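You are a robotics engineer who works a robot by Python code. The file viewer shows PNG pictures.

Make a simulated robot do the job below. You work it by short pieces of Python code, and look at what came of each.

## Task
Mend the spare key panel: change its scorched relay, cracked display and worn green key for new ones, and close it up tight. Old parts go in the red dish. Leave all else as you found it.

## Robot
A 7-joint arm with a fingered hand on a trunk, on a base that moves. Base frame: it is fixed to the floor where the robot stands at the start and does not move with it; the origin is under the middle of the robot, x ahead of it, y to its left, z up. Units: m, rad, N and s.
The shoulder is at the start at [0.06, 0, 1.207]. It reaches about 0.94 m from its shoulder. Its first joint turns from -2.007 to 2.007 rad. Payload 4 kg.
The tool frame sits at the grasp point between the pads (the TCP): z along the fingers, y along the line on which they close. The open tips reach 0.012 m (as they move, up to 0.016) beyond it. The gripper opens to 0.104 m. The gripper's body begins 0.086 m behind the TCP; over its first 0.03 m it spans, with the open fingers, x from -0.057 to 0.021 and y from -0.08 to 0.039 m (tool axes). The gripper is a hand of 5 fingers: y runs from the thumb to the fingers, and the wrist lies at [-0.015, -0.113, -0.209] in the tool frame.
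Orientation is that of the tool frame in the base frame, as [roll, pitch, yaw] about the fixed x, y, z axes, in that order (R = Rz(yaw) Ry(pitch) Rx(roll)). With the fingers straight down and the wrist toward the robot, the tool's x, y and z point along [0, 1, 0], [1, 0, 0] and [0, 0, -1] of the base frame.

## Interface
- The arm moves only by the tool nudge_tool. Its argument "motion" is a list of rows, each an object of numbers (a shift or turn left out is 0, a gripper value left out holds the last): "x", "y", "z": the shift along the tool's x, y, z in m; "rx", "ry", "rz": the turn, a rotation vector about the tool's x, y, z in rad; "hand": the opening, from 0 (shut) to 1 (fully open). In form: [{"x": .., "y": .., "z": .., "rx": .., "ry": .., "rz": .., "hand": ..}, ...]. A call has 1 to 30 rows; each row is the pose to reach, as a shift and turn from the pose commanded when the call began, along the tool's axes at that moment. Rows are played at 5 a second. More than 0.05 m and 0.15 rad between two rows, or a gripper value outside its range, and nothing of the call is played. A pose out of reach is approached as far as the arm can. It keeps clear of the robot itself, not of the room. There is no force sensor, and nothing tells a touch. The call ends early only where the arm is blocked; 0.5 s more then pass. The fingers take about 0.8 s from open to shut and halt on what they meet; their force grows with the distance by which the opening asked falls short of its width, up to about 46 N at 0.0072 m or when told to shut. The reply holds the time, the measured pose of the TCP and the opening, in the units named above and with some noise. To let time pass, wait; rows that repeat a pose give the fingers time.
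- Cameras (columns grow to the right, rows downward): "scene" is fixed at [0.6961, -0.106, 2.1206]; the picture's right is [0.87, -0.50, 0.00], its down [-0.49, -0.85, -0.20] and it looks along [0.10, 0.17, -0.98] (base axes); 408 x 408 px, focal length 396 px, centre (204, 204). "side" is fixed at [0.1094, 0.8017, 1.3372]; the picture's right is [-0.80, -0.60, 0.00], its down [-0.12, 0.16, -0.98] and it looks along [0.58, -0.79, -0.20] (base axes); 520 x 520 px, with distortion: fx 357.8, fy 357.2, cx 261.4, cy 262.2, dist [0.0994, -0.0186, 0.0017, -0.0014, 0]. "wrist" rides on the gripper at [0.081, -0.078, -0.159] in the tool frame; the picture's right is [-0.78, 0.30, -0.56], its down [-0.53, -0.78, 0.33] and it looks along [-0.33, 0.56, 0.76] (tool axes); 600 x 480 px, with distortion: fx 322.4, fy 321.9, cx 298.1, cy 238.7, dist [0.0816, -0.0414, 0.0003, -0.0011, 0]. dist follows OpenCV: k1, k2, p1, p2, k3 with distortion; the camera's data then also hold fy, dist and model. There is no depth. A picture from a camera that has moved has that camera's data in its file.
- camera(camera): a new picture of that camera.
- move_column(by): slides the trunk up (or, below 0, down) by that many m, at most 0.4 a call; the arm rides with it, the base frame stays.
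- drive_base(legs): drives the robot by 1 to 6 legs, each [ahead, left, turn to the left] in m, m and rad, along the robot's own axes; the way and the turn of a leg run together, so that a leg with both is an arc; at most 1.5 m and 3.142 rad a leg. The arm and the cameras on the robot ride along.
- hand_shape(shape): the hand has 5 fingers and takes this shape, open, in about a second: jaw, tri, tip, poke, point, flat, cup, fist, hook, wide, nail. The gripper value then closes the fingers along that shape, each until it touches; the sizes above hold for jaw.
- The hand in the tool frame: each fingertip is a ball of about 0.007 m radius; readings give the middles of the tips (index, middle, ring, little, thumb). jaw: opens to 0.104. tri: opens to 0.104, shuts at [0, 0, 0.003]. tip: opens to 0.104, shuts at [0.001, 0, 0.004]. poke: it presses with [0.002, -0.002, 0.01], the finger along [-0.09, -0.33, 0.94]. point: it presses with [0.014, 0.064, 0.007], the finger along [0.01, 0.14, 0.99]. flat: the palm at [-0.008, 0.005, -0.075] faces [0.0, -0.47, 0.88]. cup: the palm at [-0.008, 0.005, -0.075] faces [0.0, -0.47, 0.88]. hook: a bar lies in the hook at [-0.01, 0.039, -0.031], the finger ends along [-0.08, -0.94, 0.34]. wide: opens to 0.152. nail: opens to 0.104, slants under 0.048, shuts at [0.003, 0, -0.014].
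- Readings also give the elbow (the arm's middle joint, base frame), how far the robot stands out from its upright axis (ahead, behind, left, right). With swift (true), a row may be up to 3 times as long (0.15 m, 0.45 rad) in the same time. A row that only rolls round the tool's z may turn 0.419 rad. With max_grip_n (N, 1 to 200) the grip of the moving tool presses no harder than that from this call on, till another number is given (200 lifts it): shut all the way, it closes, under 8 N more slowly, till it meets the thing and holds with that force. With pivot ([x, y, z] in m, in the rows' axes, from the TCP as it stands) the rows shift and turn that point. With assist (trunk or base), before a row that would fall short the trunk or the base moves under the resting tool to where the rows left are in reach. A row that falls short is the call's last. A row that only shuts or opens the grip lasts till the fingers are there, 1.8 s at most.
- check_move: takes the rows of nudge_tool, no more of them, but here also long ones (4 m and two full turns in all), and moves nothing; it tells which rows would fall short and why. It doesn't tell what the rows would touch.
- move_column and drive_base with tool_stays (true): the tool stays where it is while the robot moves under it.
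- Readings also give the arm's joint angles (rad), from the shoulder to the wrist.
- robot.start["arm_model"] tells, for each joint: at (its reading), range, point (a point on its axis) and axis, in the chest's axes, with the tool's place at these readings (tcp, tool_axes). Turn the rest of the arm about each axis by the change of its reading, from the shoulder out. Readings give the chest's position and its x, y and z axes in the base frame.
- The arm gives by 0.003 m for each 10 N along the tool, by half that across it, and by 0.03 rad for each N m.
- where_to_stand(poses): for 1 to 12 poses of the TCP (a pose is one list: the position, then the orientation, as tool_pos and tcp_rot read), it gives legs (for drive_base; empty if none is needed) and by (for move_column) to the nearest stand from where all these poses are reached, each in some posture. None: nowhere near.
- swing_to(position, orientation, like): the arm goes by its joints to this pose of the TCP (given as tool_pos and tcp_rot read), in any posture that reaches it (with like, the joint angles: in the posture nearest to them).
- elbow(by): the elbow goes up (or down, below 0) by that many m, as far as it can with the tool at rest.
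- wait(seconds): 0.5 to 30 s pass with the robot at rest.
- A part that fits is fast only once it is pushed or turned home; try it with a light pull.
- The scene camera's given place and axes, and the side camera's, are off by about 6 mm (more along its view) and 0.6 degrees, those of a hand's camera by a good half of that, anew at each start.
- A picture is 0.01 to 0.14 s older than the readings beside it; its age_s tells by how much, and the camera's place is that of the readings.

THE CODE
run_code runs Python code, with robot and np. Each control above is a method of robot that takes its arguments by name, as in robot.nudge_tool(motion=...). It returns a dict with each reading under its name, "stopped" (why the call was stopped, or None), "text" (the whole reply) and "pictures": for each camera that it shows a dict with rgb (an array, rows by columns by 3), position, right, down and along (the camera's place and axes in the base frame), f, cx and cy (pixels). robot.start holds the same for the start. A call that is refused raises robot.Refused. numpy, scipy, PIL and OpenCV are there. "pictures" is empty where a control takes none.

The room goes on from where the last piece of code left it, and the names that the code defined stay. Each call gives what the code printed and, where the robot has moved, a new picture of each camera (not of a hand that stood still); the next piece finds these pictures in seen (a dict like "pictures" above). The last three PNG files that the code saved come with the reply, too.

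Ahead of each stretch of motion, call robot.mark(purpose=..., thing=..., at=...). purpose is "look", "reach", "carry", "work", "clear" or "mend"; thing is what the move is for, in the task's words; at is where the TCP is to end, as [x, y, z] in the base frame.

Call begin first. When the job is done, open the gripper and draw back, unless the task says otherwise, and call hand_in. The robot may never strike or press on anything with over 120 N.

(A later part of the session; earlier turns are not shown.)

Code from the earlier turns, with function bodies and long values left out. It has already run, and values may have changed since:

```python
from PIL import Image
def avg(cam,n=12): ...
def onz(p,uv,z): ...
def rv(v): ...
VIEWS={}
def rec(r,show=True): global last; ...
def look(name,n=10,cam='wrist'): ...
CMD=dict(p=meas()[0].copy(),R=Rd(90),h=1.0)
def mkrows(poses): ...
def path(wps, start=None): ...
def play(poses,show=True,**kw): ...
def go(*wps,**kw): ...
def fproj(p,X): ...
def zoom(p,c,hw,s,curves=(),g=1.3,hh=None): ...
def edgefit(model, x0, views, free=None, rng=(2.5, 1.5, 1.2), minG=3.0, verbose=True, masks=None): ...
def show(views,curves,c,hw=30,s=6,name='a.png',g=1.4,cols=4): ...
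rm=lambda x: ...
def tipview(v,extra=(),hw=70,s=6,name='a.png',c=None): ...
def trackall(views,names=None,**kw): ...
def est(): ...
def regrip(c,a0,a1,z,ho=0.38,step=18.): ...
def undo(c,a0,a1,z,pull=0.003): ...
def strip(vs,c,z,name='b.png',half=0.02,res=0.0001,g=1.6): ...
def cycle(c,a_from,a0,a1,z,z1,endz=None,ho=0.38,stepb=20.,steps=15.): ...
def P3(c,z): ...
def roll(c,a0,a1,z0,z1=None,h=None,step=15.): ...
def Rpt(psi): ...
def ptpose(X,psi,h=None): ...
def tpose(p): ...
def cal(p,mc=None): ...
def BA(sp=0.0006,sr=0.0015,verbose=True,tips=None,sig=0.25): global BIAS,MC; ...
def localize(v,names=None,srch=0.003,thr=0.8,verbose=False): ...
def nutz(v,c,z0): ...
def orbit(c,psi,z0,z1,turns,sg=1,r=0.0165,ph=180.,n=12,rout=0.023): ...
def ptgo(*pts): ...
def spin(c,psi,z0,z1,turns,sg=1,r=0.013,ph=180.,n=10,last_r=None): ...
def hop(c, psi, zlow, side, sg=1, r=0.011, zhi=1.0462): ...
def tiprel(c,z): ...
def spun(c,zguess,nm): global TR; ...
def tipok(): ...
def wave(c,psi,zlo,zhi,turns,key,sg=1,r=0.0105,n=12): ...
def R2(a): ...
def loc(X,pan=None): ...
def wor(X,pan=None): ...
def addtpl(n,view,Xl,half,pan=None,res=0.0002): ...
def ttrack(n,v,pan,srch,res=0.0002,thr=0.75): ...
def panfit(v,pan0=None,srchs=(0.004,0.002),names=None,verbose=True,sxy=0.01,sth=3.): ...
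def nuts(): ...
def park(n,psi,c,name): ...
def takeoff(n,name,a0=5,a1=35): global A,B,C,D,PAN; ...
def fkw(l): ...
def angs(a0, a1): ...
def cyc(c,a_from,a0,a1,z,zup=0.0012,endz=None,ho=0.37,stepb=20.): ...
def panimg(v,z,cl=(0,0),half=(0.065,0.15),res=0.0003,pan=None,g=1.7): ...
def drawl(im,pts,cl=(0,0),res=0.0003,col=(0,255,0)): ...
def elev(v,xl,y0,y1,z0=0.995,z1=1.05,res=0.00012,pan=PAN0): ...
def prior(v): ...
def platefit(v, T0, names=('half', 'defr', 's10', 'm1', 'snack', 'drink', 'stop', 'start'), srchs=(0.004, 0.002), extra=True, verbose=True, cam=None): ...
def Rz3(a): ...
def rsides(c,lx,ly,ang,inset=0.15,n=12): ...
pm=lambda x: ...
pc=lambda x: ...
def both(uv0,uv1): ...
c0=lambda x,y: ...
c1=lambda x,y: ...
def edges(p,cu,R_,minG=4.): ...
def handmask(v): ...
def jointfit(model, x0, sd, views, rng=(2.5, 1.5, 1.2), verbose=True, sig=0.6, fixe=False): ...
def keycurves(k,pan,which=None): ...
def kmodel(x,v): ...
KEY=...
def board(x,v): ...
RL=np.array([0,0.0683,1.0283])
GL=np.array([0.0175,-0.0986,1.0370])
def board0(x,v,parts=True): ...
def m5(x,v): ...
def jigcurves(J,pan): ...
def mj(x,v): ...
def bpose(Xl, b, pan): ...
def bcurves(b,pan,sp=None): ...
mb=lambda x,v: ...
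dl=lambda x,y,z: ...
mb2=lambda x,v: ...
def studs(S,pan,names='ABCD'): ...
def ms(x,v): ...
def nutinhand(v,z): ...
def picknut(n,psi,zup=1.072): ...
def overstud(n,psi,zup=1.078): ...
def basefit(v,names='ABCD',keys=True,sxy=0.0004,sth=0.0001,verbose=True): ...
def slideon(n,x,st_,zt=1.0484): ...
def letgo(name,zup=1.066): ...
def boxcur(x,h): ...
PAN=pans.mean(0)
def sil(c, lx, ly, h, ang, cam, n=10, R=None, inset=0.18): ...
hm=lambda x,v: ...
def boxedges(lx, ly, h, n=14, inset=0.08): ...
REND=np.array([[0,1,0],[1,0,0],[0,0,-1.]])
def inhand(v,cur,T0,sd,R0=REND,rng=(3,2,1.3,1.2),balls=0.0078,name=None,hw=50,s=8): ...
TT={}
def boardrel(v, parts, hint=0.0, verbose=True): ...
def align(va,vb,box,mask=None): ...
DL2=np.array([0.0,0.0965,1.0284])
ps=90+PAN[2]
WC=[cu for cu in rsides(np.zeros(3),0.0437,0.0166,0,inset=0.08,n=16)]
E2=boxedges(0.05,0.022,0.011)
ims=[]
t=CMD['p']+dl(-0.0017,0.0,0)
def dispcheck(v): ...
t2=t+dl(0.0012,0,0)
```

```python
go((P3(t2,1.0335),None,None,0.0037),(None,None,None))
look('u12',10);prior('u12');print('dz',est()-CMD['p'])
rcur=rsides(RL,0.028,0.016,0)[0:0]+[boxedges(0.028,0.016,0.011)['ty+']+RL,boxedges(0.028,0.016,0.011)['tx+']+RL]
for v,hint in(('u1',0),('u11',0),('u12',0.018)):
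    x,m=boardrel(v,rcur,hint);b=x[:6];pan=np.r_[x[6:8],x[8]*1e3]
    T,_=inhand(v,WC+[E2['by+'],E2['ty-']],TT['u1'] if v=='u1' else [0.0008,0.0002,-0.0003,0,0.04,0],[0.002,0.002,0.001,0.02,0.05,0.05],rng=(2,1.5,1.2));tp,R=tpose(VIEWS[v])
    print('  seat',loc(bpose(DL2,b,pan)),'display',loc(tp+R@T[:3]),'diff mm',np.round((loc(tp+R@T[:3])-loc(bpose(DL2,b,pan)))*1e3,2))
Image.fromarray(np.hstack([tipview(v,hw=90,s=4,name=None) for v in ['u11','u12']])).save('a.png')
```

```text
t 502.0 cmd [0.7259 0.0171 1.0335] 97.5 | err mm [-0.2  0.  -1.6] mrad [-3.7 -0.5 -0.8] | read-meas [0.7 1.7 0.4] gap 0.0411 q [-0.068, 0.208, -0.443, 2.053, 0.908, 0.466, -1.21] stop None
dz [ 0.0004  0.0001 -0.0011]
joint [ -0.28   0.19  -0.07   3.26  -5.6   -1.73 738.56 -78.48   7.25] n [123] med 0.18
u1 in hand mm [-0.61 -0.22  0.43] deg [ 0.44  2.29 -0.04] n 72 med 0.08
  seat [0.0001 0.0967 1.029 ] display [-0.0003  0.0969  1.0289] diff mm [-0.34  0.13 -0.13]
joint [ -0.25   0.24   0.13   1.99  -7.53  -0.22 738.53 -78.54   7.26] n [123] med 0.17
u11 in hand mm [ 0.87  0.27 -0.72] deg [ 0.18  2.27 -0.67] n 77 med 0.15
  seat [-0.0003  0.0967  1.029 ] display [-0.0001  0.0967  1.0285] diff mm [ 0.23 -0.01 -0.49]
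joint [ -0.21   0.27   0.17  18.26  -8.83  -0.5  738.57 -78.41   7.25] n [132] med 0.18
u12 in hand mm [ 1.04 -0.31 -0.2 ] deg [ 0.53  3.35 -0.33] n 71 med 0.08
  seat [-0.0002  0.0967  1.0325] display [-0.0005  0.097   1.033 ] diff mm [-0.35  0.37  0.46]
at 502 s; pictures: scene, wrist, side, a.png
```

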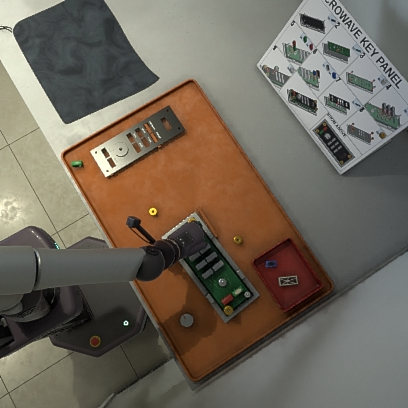

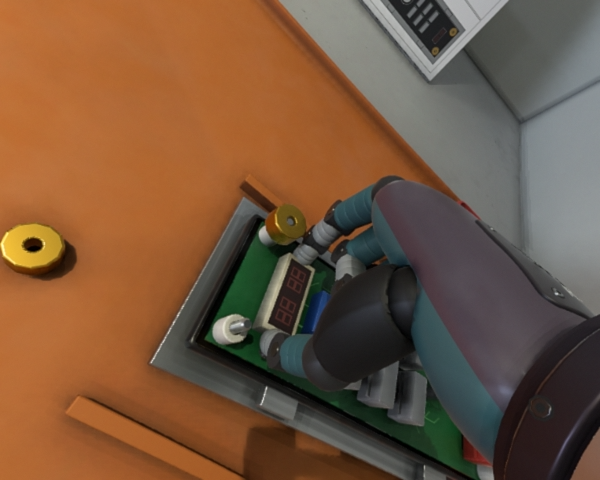

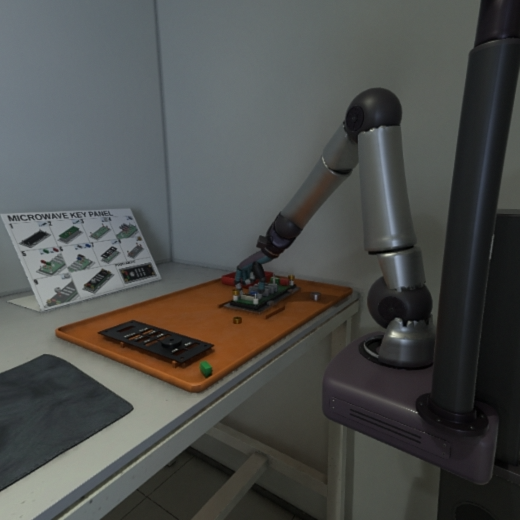

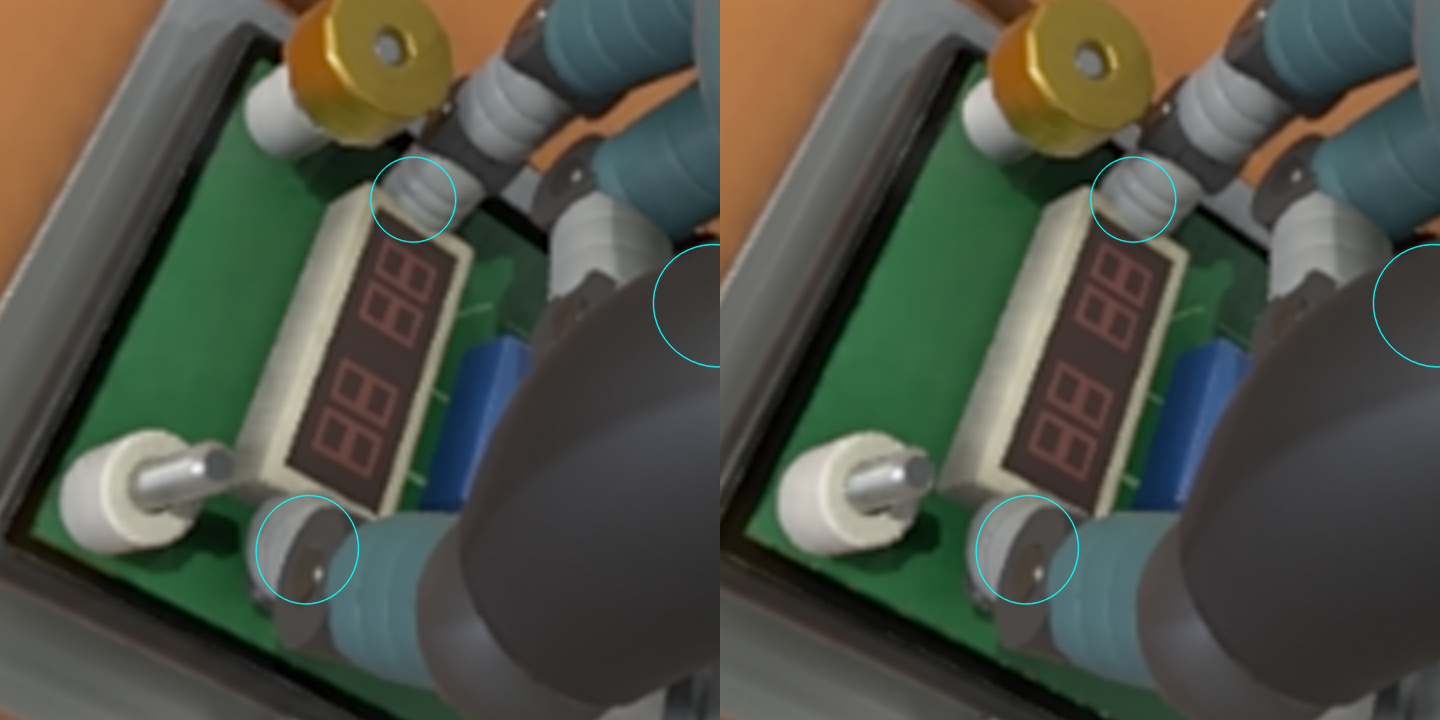

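```python
go((P3(t2,1.027),None,None,0.0035))
robot.mark(purpose='clear',thing='new display',at=[t2[0],t2[1],1.06])
play([(P3(t2,1.0285),CMD['R'],0.57)]+path([(P3(t2,1.042),None,0.58,0.014),(P3(t2+[0,-0.003,0],1.064),None,0.56,0.024)],start=(P3(t2,1.0285),CMD['R'],0.57)),show=False)
look('g0',8);prior('g0')
c=wor(GL);pg=PAN[2];robot.mark(purpose='reach',thing='worn green key',at=[c[0],c[1],1.037])
go((P3([0.735,-0.02],1.08),80,0.5,0.03),(P3(c[:2]+np.array([-0.003,0.014]),1.076),pg,0.30,0.035),(P3(c,1.06),pg,0.28,0.012))
look('g1',12);prior('g1');print(basefit('g1'),tpose(VIEWS['g1'])[0]-CMD['p'],GL,KEY)
tipview('g1',rsides(wor(GL),0.03,0.0135,np.radians(PAN[2])),hw=90,s=5,name='a.png');
```

```text
t 502.8 cmd [0.7259 0.0171 1.027 ] 97.5 | err mm [-1.1 -0.1  0.9] mrad [-3.2  0.3  0.1] | read-meas [ 1.3  1.3 -0.4] gap 0.0412 q [-0.056, 0.216, -0.435, 2.058, 0.935, 0.459, -1.241] stop None
t 507.6 cmd [ 0.7684 -0.1741  1.06  ] 7.3 | err mm [ 1.2 -0.7 -0.9] mrad [ 2.4  3.9 -0.4] | read-meas [-0.8  2.2  1.2] gap 0.0272 q [-0.396, 0.791, -1.175, 1.559, 0.281, 0.798, 0.808] stop None
joint [738.8  -78.69   7.28] n [87] med 0.19
[ 0.7388 -0.0787  7.281 ] [ 0.0007 -0.0001  0.0002] [ 0.0175 -0.0986  1.037 ] [ 0.0175  0.0445  0.029   1.037   0.0299  0.0128 -0.0986]
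at 508 s; pictures: scene, wrist, side, a.png
```

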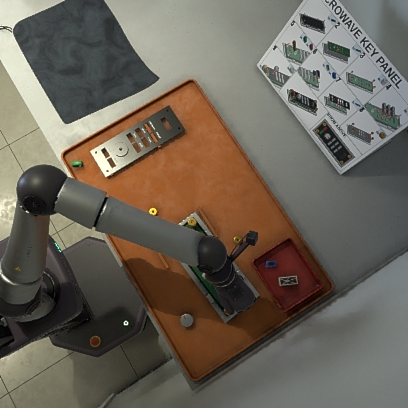

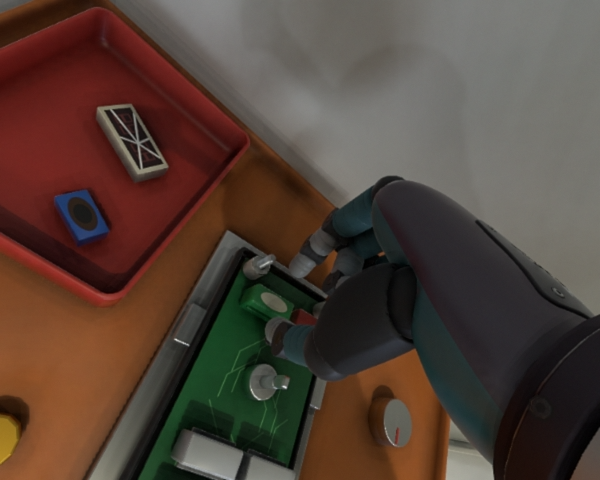

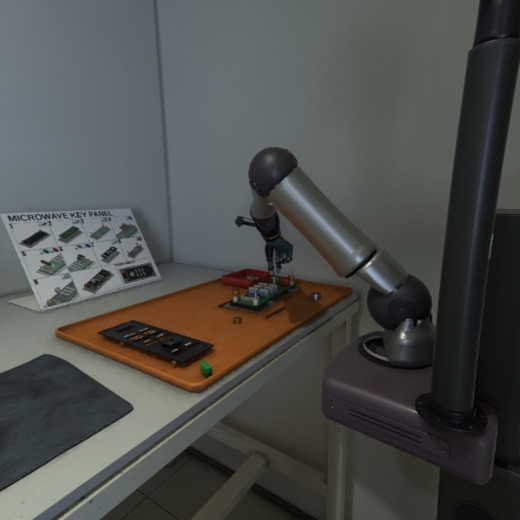

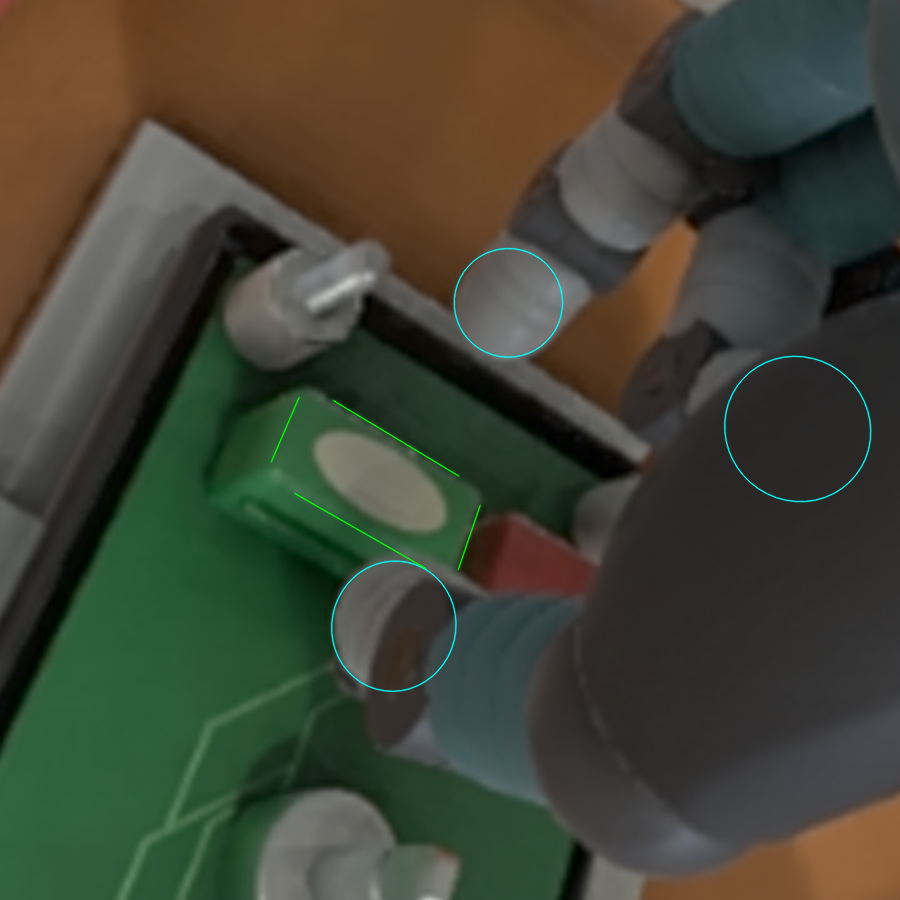

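```python
ims=[show([v],[],[wor(GL)-[0,0,0.008]],hw=40,s=6,name=None,g=2.2) for v in ['n3C','n2C','n1C','g1']]
Xk=np.array([0.557,0.368,1.01]);ims2=[]
cand=[]
for v,p in VIEWS.items():
    if p['rgb'].shape[1]!=600:continue
    q=cal(p);uv=fproj(q,Xk)[0];dd=Xk-q['position']
    if dd@q['along']>0.05 and 5<uv[0]<595 and 5<uv[1]<475 and dd@q['along']/np.linalg.norm(dd)>0.6:cand.append(v);print(v,uv,np.linalg.norm(dd))
ims2=[show([v],[],[Xk],hw=40,s=6,name=None,g=1.8) for v in (cand*4)[:4]]
Image.fromarray(np.vstack([np.hstack(ims),np.hstack(ims2)])).save('a.png')
sc3=avg('scene',12);sd3=avg('side',12)
Image.fromarray(np.hstack([zoom(sc3,(80,164),30,12,g=1.4),zoom(sd3,(207,369),30,12,g=2)])).save('b.png')
```

```text
a0 [517.4281 452.7751] 0.4931985580974602
f4 [412.9936 452.9192] 0.3405112299926414
f5 [471.9722 464.4657] 0.3074771214227503
f6 [425.4611 456.0292] 0.32887429705695964
n3B [549.5954 463.0293] 0.5102896826459181
at 508 s; pictures: a.png, b.png
```

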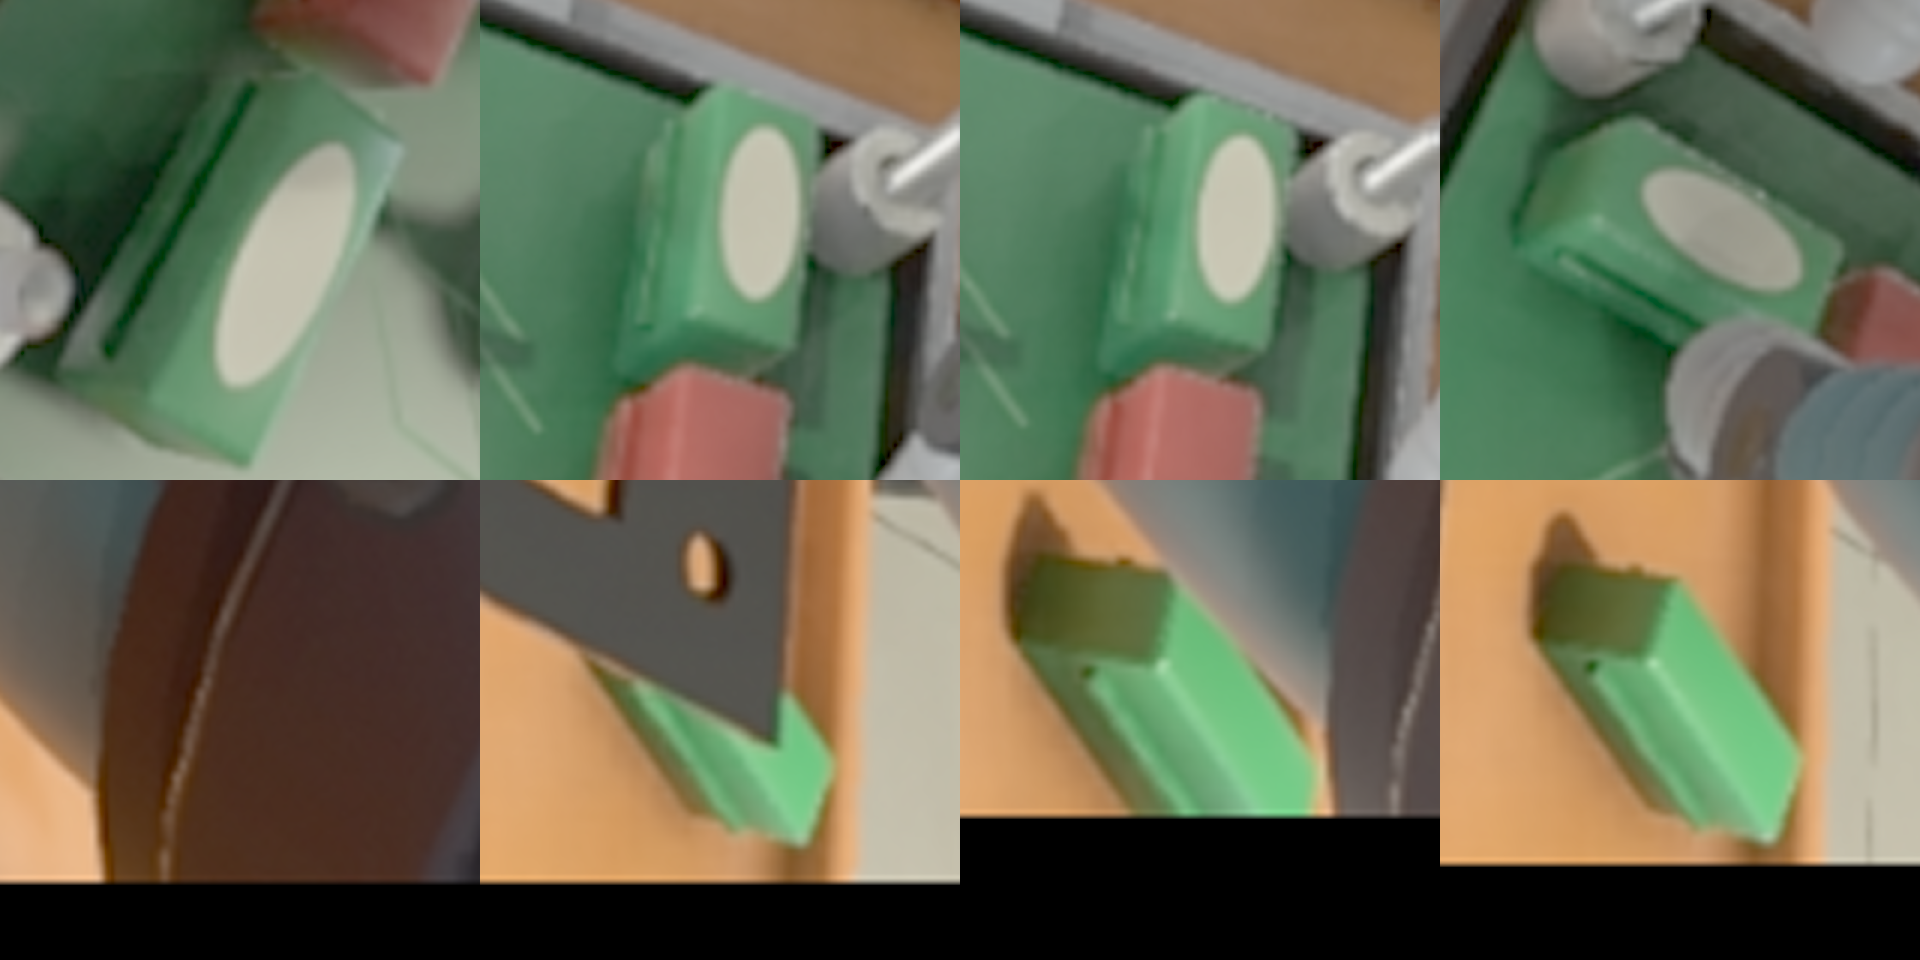

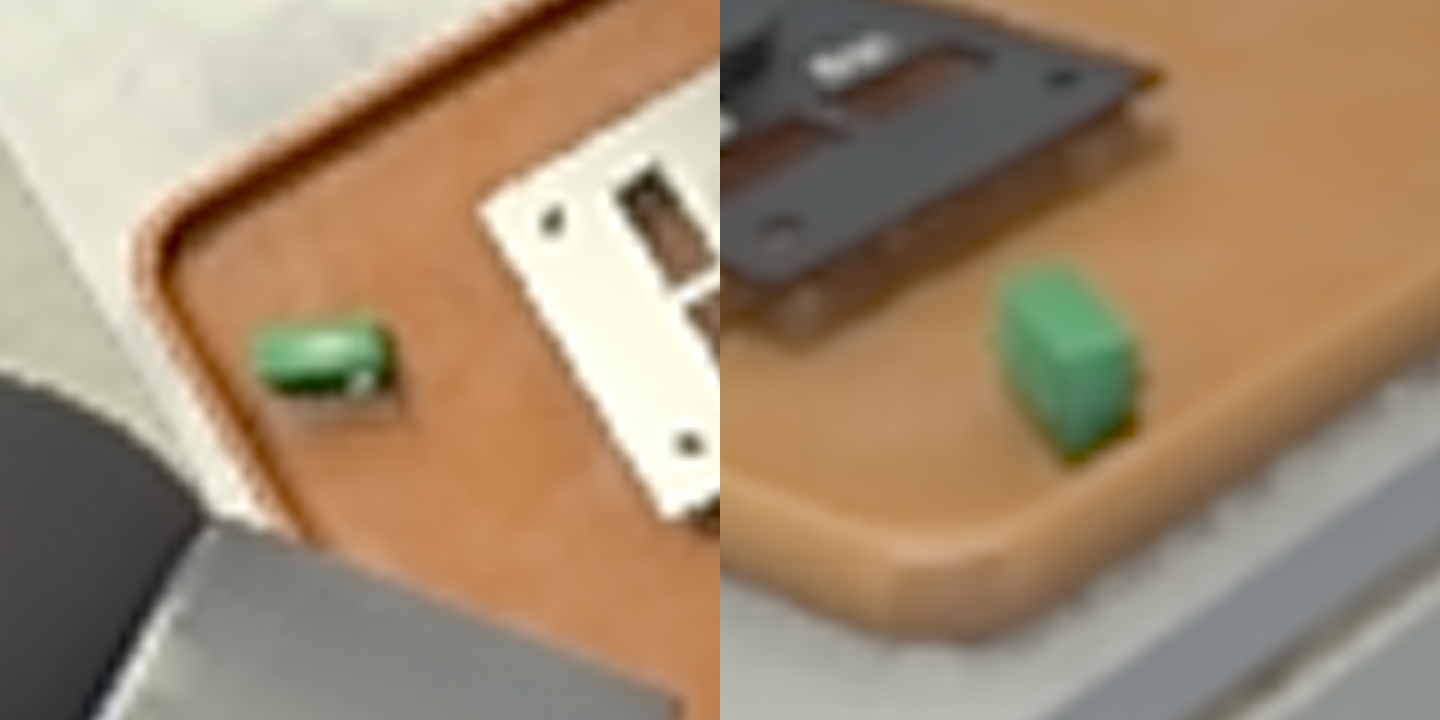

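```python
t=np.r_[wor(GL)[:2]+np.array([-0.0005,0.0002]),1.0362]
go((t+[0,0,0.010],pg,0.26,0.014),(t+[0,0,0.003],pg,0.25,0.007),(t,pg,0.24,0.003),(None,None,0.0),max_grip_n=18)
look('g2',8);prior('g2')
robot.mark(purpose='work',thing='worn green key',at=[t[0],t[1],1.052])
go((t+[0,0,0.006],None,None,0.002),(t+dl(-0.001,0,0.014),None,None,0.002),(None,None,None))
look('g3',8);prior('g3');print('dz',(est()-CMD['p']))
Image.fromarray(np.hstack([tipview(v,hw=110,s=4,name=None) for v in ['g2','g3']])).save('a.png')
```

```text
t 509.9 cmd [ 0.7679 -0.1739  1.0362] 7.3 | err mm [ 0.1 -0.5  1.6] mrad [ 1.5  2.9 -0.1] | read-meas [ 0.7  1.5 -0.6] gap 0.0081 q [-0.387, 0.82, -1.148, 1.587, 0.297, 0.745, 0.817] stop None
t 512.0 cmd [ 0.7669 -0.1741  1.0502] 7.3 | err mm [-0.2 -0.  -2.4] mrad [-0.3  4.5 -1.3] | read-meas [-1.3  1.6 -0.3] gap 0.0066 q [-0.394, 0.801, -1.162, 1.581, 0.284, 0.766, 0.813] stop None
dz [-0.0006  0.     -0.0022]
at 512 s; pictures: scene, wrist, side, a.png
```

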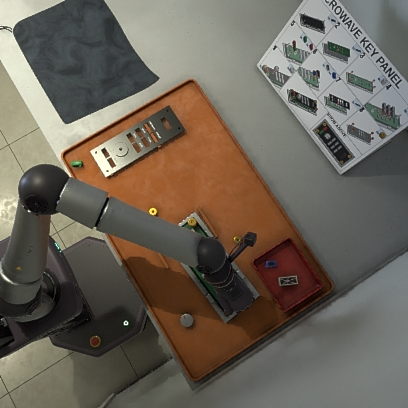

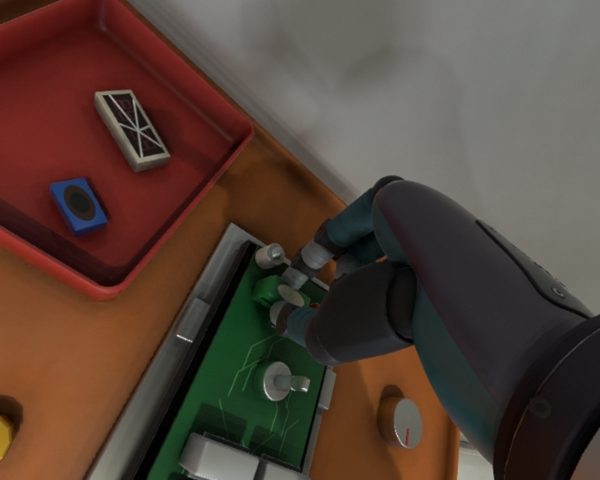

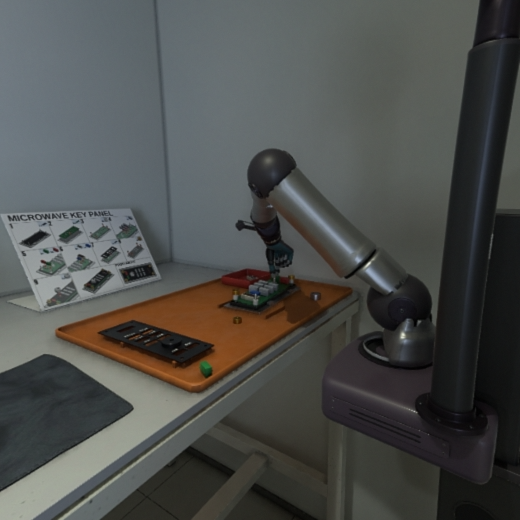

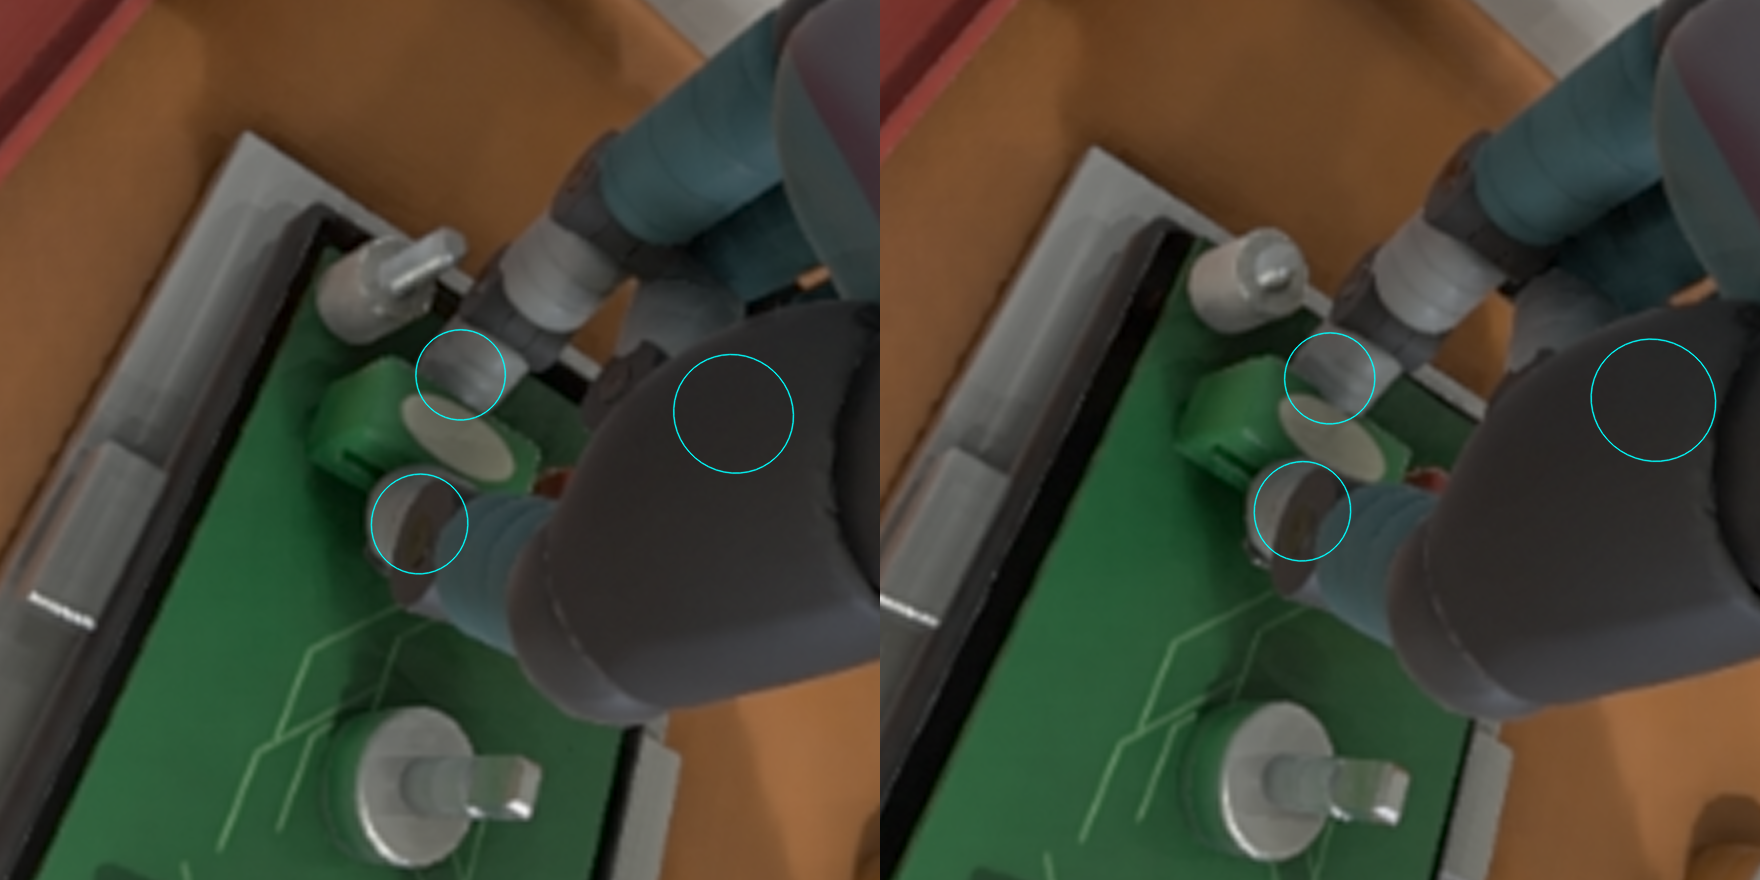

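```python
go((t+dl(-0.001,0,0.019),None,None,0.0017),(None,None,None))
look('g4',8);prior('g4');print('dz',(est()-CMD['p']))
Image.fromarray(np.hstack([tipview(v,hw=110,s=4,name=None) for v in ['g3','g4']])).save('a.png')
```

```text
t 513.0 cmd [ 0.7669 -0.1741  1.0552] 7.3 | err mm [1.2 0.2 1.4] mrad [0.5 3.6 2.5] | read-meas [-0.2  2.  -0.8] gap 0.0063 q [-0.398, 0.792, -1.169, 1.569, 0.279, 0.784, 0.812] stop None
dz [0.0013 0.0004 0.0013]
at 513 s; pictures: scene, wrist, side, a.png
```

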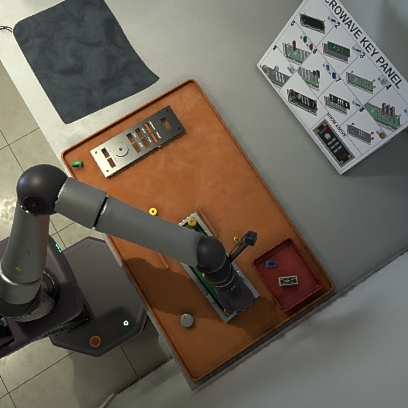

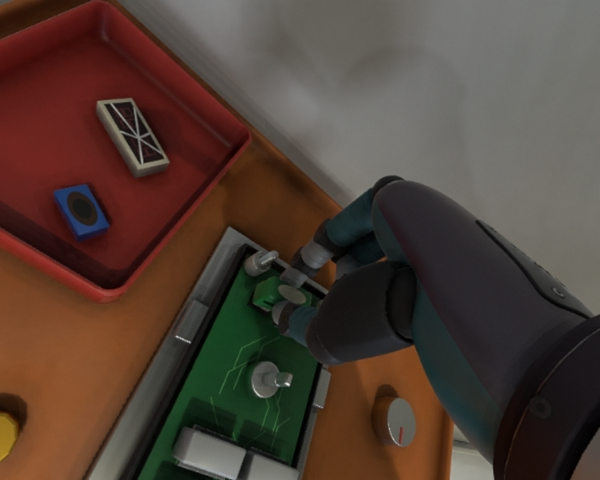

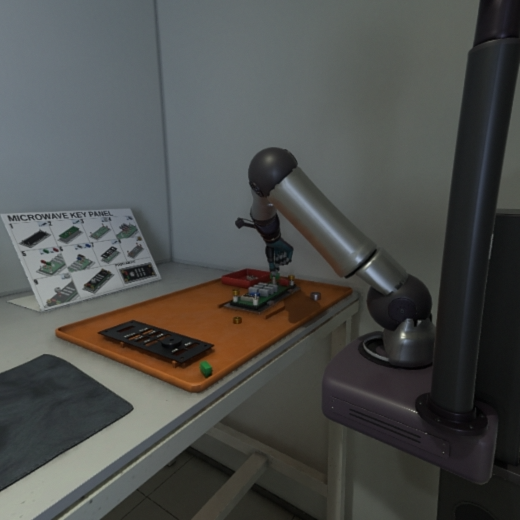

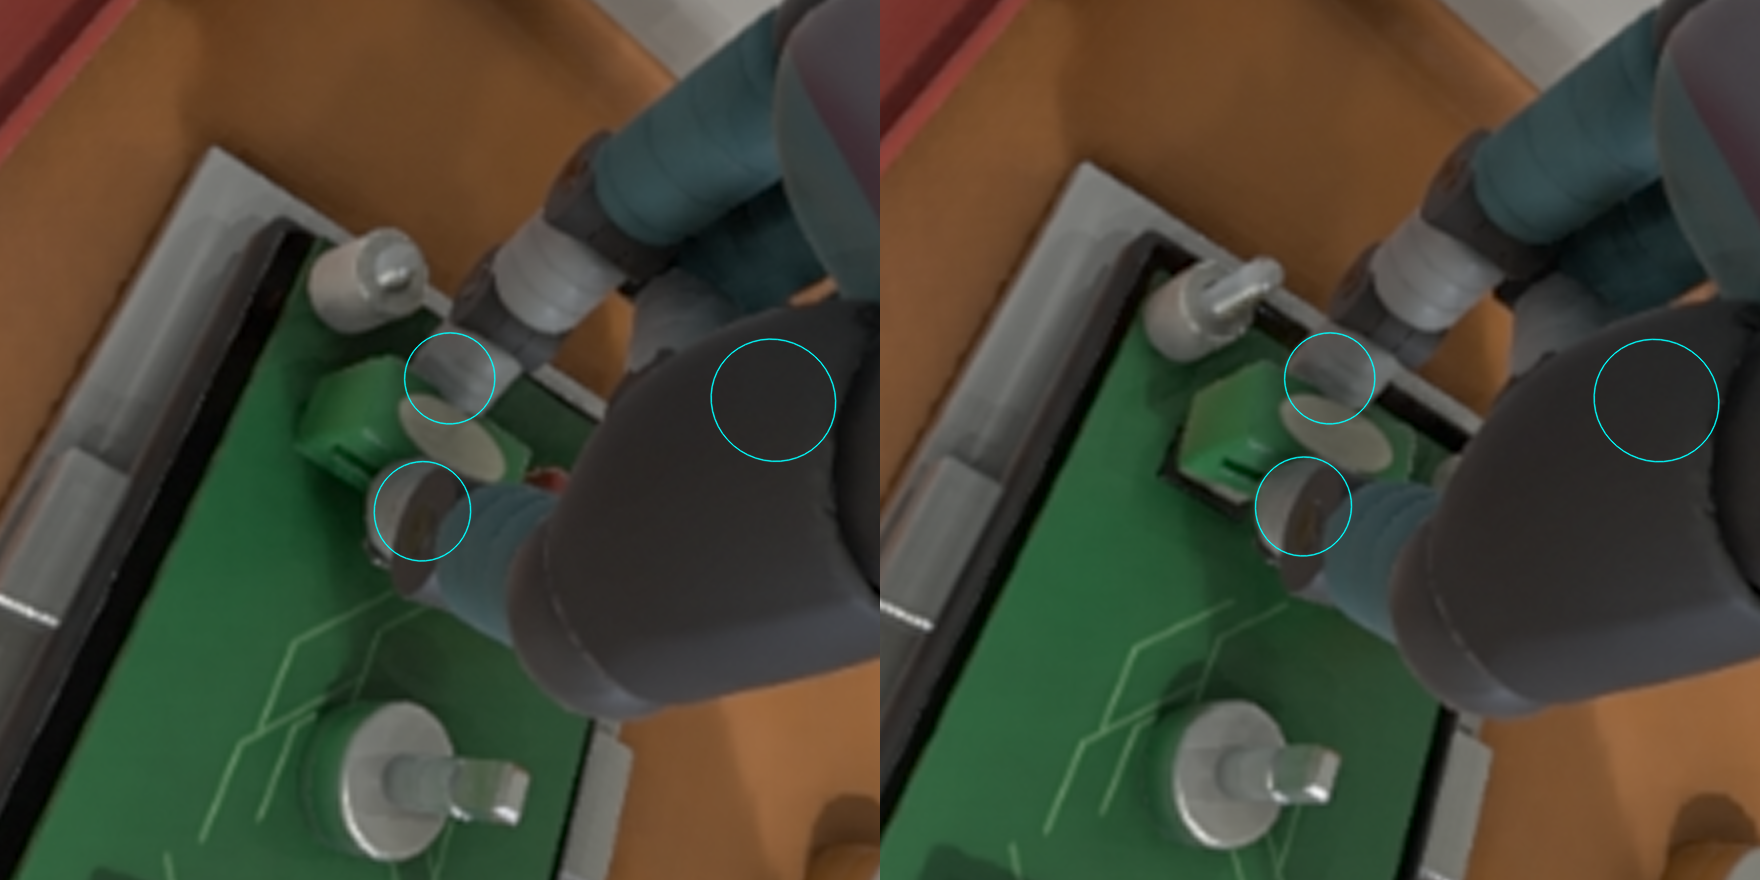

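```python
d=np.array([0.931,-0.166]);robot.mark(purpose='carry',thing='worn green key',at=[d[0],d[1],1.021])
go((P3(t,1.075),None,None,0.01),(P3(t+[0.012,0.002,0],1.088),None,None,0.02))
look('g5',12);prior('g5')
go((P3(d-np.array([0.02,0]),1.072),25,None,0.04),(P3(d,1.048),25,None,0.02),(P3(d,1.028),25,None,0.012),(P3(d,1.0208),25,None,0.004))
look('g6',4);print(last['finger_gap'])
robot.mark(purpose='clear',thing='worn green key',at=[d[0],d[1],1.06])
play([(CMD['p'],CMD['R'],0.27)]+path([(P3(d,1.038),None,0.28,0.01),(P3(d,1.062),None,0.28,0.028)],start=(CMD['p'],CMD['R'],0.27)))
look('g7',8);prior('g7');print(basefit('g5'))
Image.fromarray(np.hstack([show(['g5'],rsides(wor(GL)-[0,0,0.0195],0.03,0.0135,np.radians(PAN[2])),[wor(GL)-[0,0,0.016]],hw=44,s=10,name=None,g=2.2),tipview('g7',hw=110,s=4,name=None)])).save('a.png')
```

```text
t 514.2 cmd [ 0.7799 -0.1719  1.088 ] 7.3 | err mm [-0.4 -0.5 -0.5] mrad [-0.5  3.8  1.2] | read-meas [-0.6  3.1 -0. ] gap 0.0062 q [-0.4, 0.784, -1.206, 1.484, 0.283, 0.88, 0.799] stop None
t 516.5 cmd [ 0.931  -0.166   1.0208] 25.0 | err mm [ 0.1 -0.8  0.1] mrad [-0.8 -3.3  2. ] | read-meas [-1.3  3.  -0.1] gap 0.0063 q [-0.124, 1.031, -0.918, 1.035, 0.379, 0.833, 0.672] stop None
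0.0063
t 518.5 cmd [ 0.931 -0.166  1.062] 25.0 | err mm [0.5 0.1 0.1] mrad [-1.6 -3.2  1.1] | read-meas [ 0.2  3.2 -0.7] gap 0.0296 q [-0.115, 0.984, -0.93, 0.981, 0.358, 0.915, 0.663] stop None
joint [738.73 -78.72   7.26] n [85] med 0.28
[ 0.7387 -0.0787  7.2572]
at 519 s; pictures: scene, wrist, side, a.png
```

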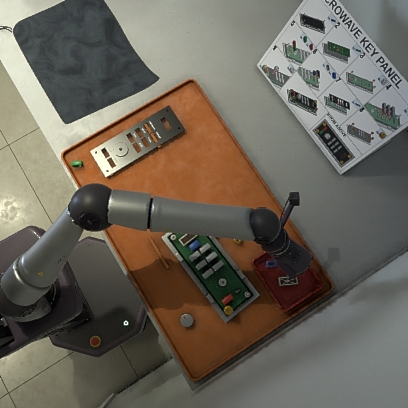

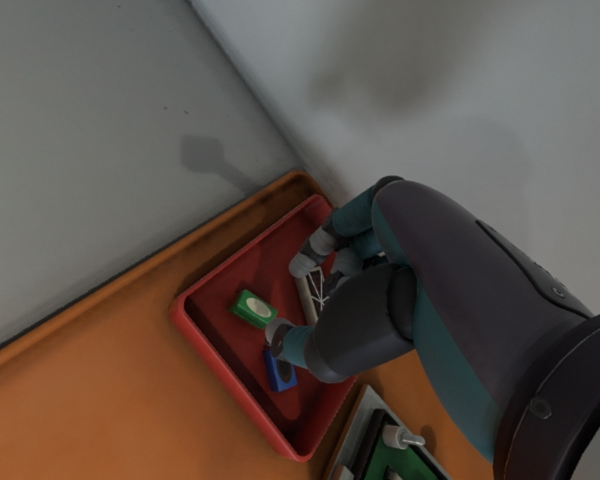

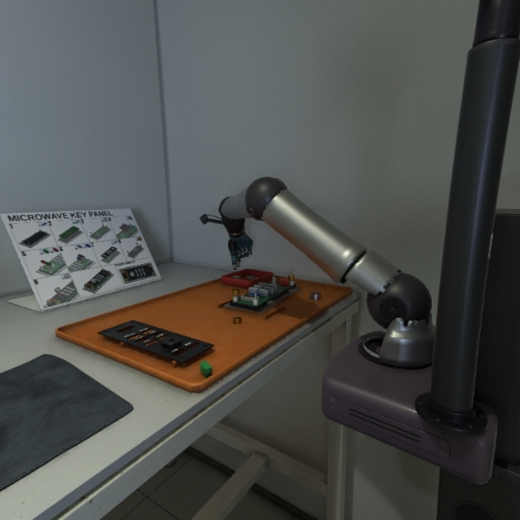

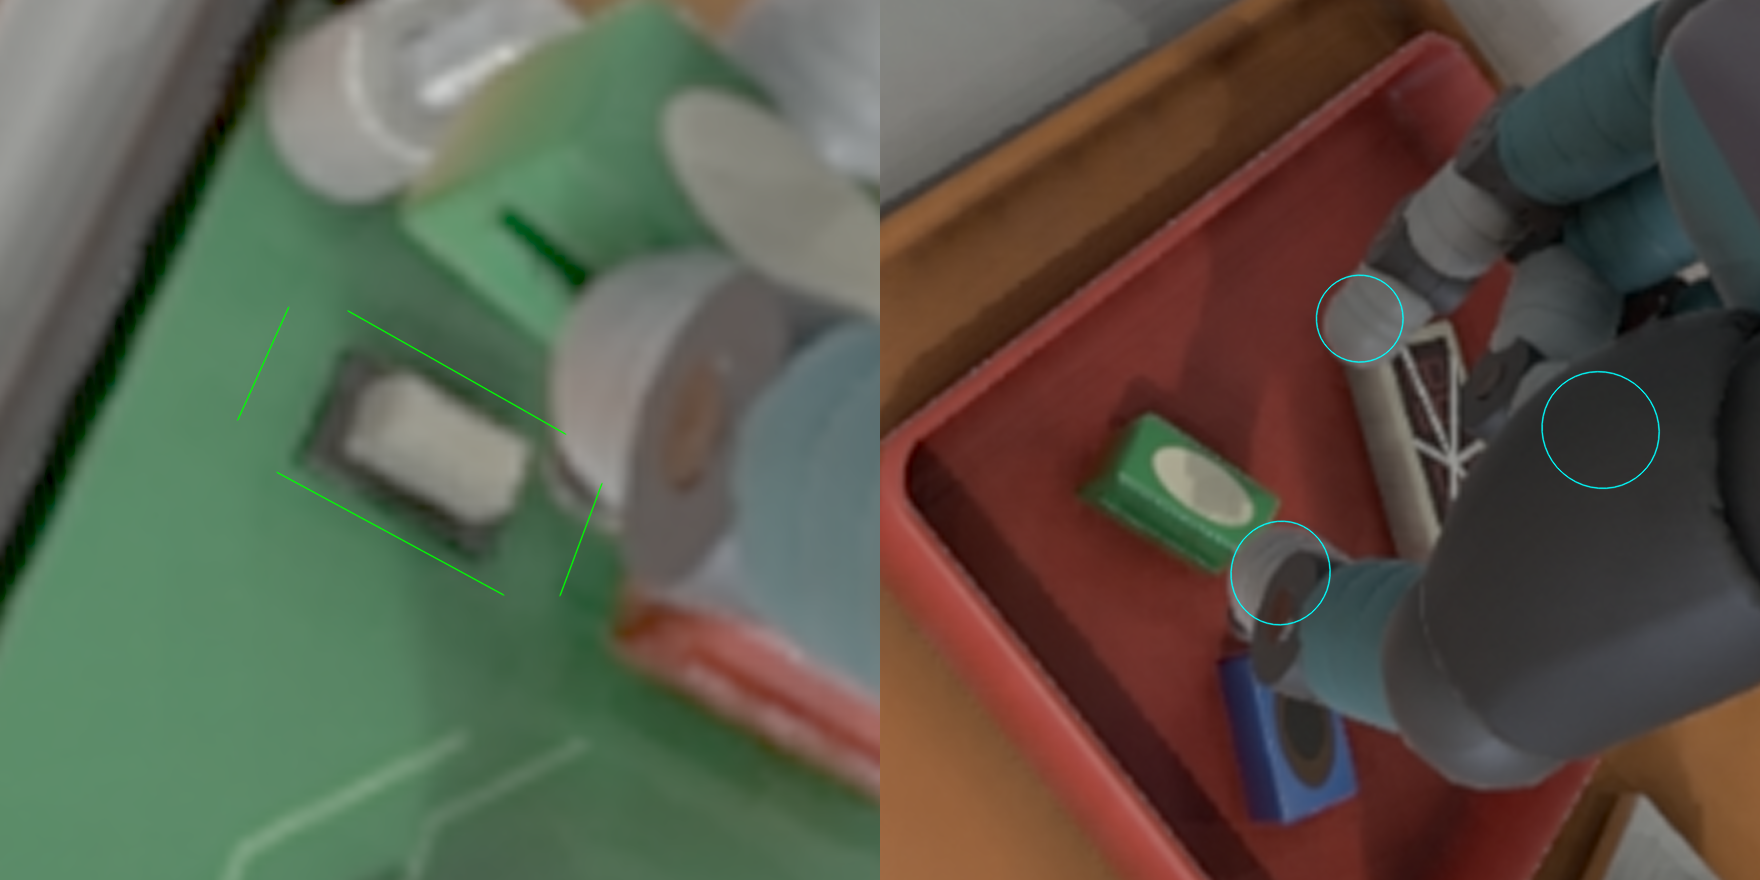

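```python
p=cal(VIEWS['f6'])
# top corners in f6 (from the enlarged picture)
c0=fproj(p,Xk)[0];x0,y0=int(round(c0[0]))-40,int(round(c0[1]))-40
px=[(1678-1440,577-480),(1802-1440,760-480),(1772-1440,845-480),(1650-1440,662-480)]
P4=np.array([onz(p,(x0+(a+.5)/6-.5,y0+(b+.5)/6-.5),1.0163) for a,b in px]);print(P4,P4.mean(0),np.linalg.norm(P4[0]-P4[1]),np.linalg.norm(P4[1]-P4[2]))
ax=(P4[0]-P4[1]+P4[3]-P4[2]);ak=np.arctan2(ax[1],ax[0]);print(np.degrees(ak))
xk=edgefit(rm,[*P4.mean(0),0.0299,0.0128,ak],['f6'],free=[0,1,5],rng=(2.5,1.5,1.2));print(np.degrees(xk[5]))
pk=np.degrees(xk[5]);s=xk[:2]
for ps_ in(pk,):
    rows=mkrows(path([(P3(d+np.array([-0.02,0.03]),1.08),None,None,1),(P3([0.62,0.30],1.07),ps_,None,0.06),(P3(s,1.04),ps_,None,0.05),(P3(s,1.016),ps_,None,0.05)]))
    print(len(rows),robot.check_move(motion=rows)['text'])
print([j['range'] for j in robot.start['arm_model']['joints']] if 'joints' in robot.start['arm_model'] else robot.start['arm_model'])
```

```text
[[0.5687 0.3543 1.0163]
 [0.542  0.3664 1.0163]
 [0.547  0.3773 1.0163]
 [0.5726 0.3654 1.0163]] [0.5576 0.3658 1.0163] 0.029270589062666198 0.01203654015176508
-24.5845799903848
fit [ 0.5578  0.3658  1.0163  0.0299  0.0128 -0.4049] n 48 med 0.2
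-23.20153502903128
13 every row is in reach
fingertips at the last pose, as now bent (base frame): [[0.55, 0.347, 1.011], [0.552, 0.374, 1.062], [0.538, 0.383, 1.07], [0.528, 0.39, 1.077], [0.567, 0.387, 1.012]]
{'at': [0.85364, -0.23178, -0.33249, 2.06944, 0.58748, 1.10113, -1.40831], 'range': [[-1.95477, 1.95477], [-0.31416, 2.70526], [-2.56563, 2.56563], [0.03491, 2.6529], [-2.86234, 2.86234], [-2.00713, 2.00713], [-3.00197, 3.00197]], 'point': [[0.0599, -0.0003, -0.0999], [0.0599, -0.0003, 0.0001], [0.044, 0.0178, 0.1023], [0.007, 0.0602, 0.3408], [0.0504, -0.0384, 0.31], [0.1425, -0.2478, 0.2445], [0.1846, -0.2478, 0.1886]], 'axis': [[0.0001, 0.0003, -1.0], [0.7537, 0.6573, 0.0003], [-0.1511, 0.1729, 0.9733], [0.9212, 0.3818, 0.0752], [0.3872, -0.88, -0.2749], [0.7883, 0.1613, 0.5938], [0.6017, 0.0, -0.7987]], 'slides': [False, False, False, False, False, False, False], 'tcp': [0.256, -0.2328, 0.0353], 'tool_axes': [[0.0003, 1.0, 0.0002], [1.0, -0.0003, -0.0001], [-0.0001, 0.0002, -1.0]]}
at 519 s; pictures: scene, wrist, side
```

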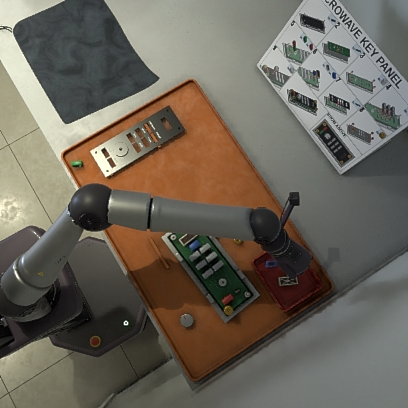

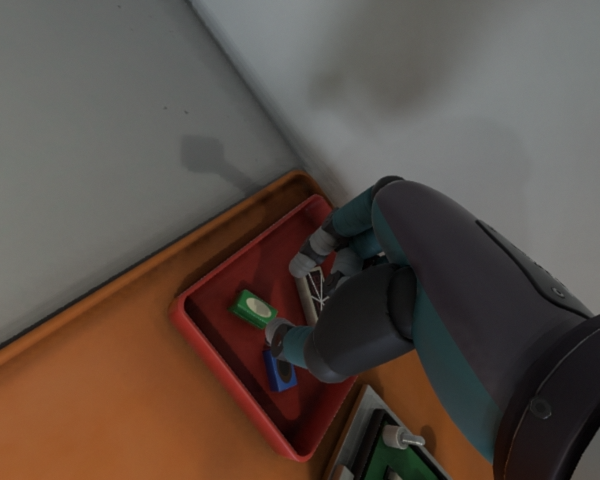

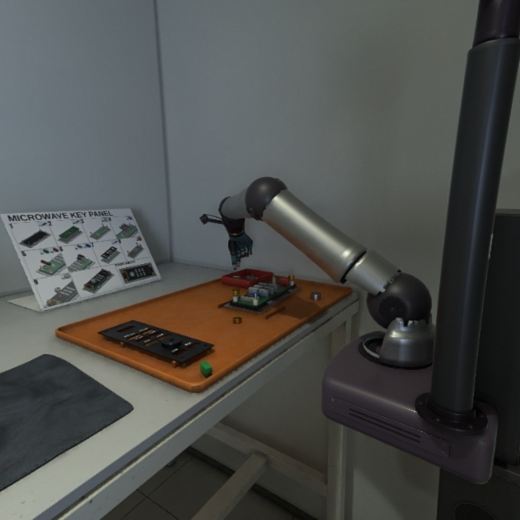

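```python
pk=-23.8;robot.mark(purpose='reach',thing='new green key',at=[s[0],s[1],1.0155])
go((P3(d+np.array([-0.02,0.03]),1.08),22,0.28,0.04),(P3([0.60,0.315],1.068),pk,0.28,0.045),(P3(s+np.array([0.008,-0.01]),1.054),pk,0.28,0.035),(P3(s,1.038),pk,0.28,0.02))
look('g8',10);prior('g8')
x=edgefit(rm,xk,['g8'],free=[0,1,5],rng=(4,2.5,1.2));e=tpose(VIEWS['g8'])[0]-CMD['p'];print(np.degrees(x[5]),e)
tipview('g8',boxcur(x,0.02),hw=70,s=6,name='a.png');
```

```text
t 523.8 cmd [0.5578 0.3658 1.038 ] -23.8 | err mm [ 1.4 -0.8 -0.9] mrad [-1.1  4.4 -1.3] | read-meas [-0.7  2.9 -0. ] gap 0.0296 q [-1.698, 1.002, -1.372, 1.569, 0.483, 1.805, 2.206] stop None
fit [ 0.5568  0.3663  1.0163  0.0299  0.0128 -0.4283] n 36 med 0.15
-24.538161795545108 [ 0.0012 -0.0001 -0.0006]
at 524 s; pictures: scene, wrist, side, a.png
```

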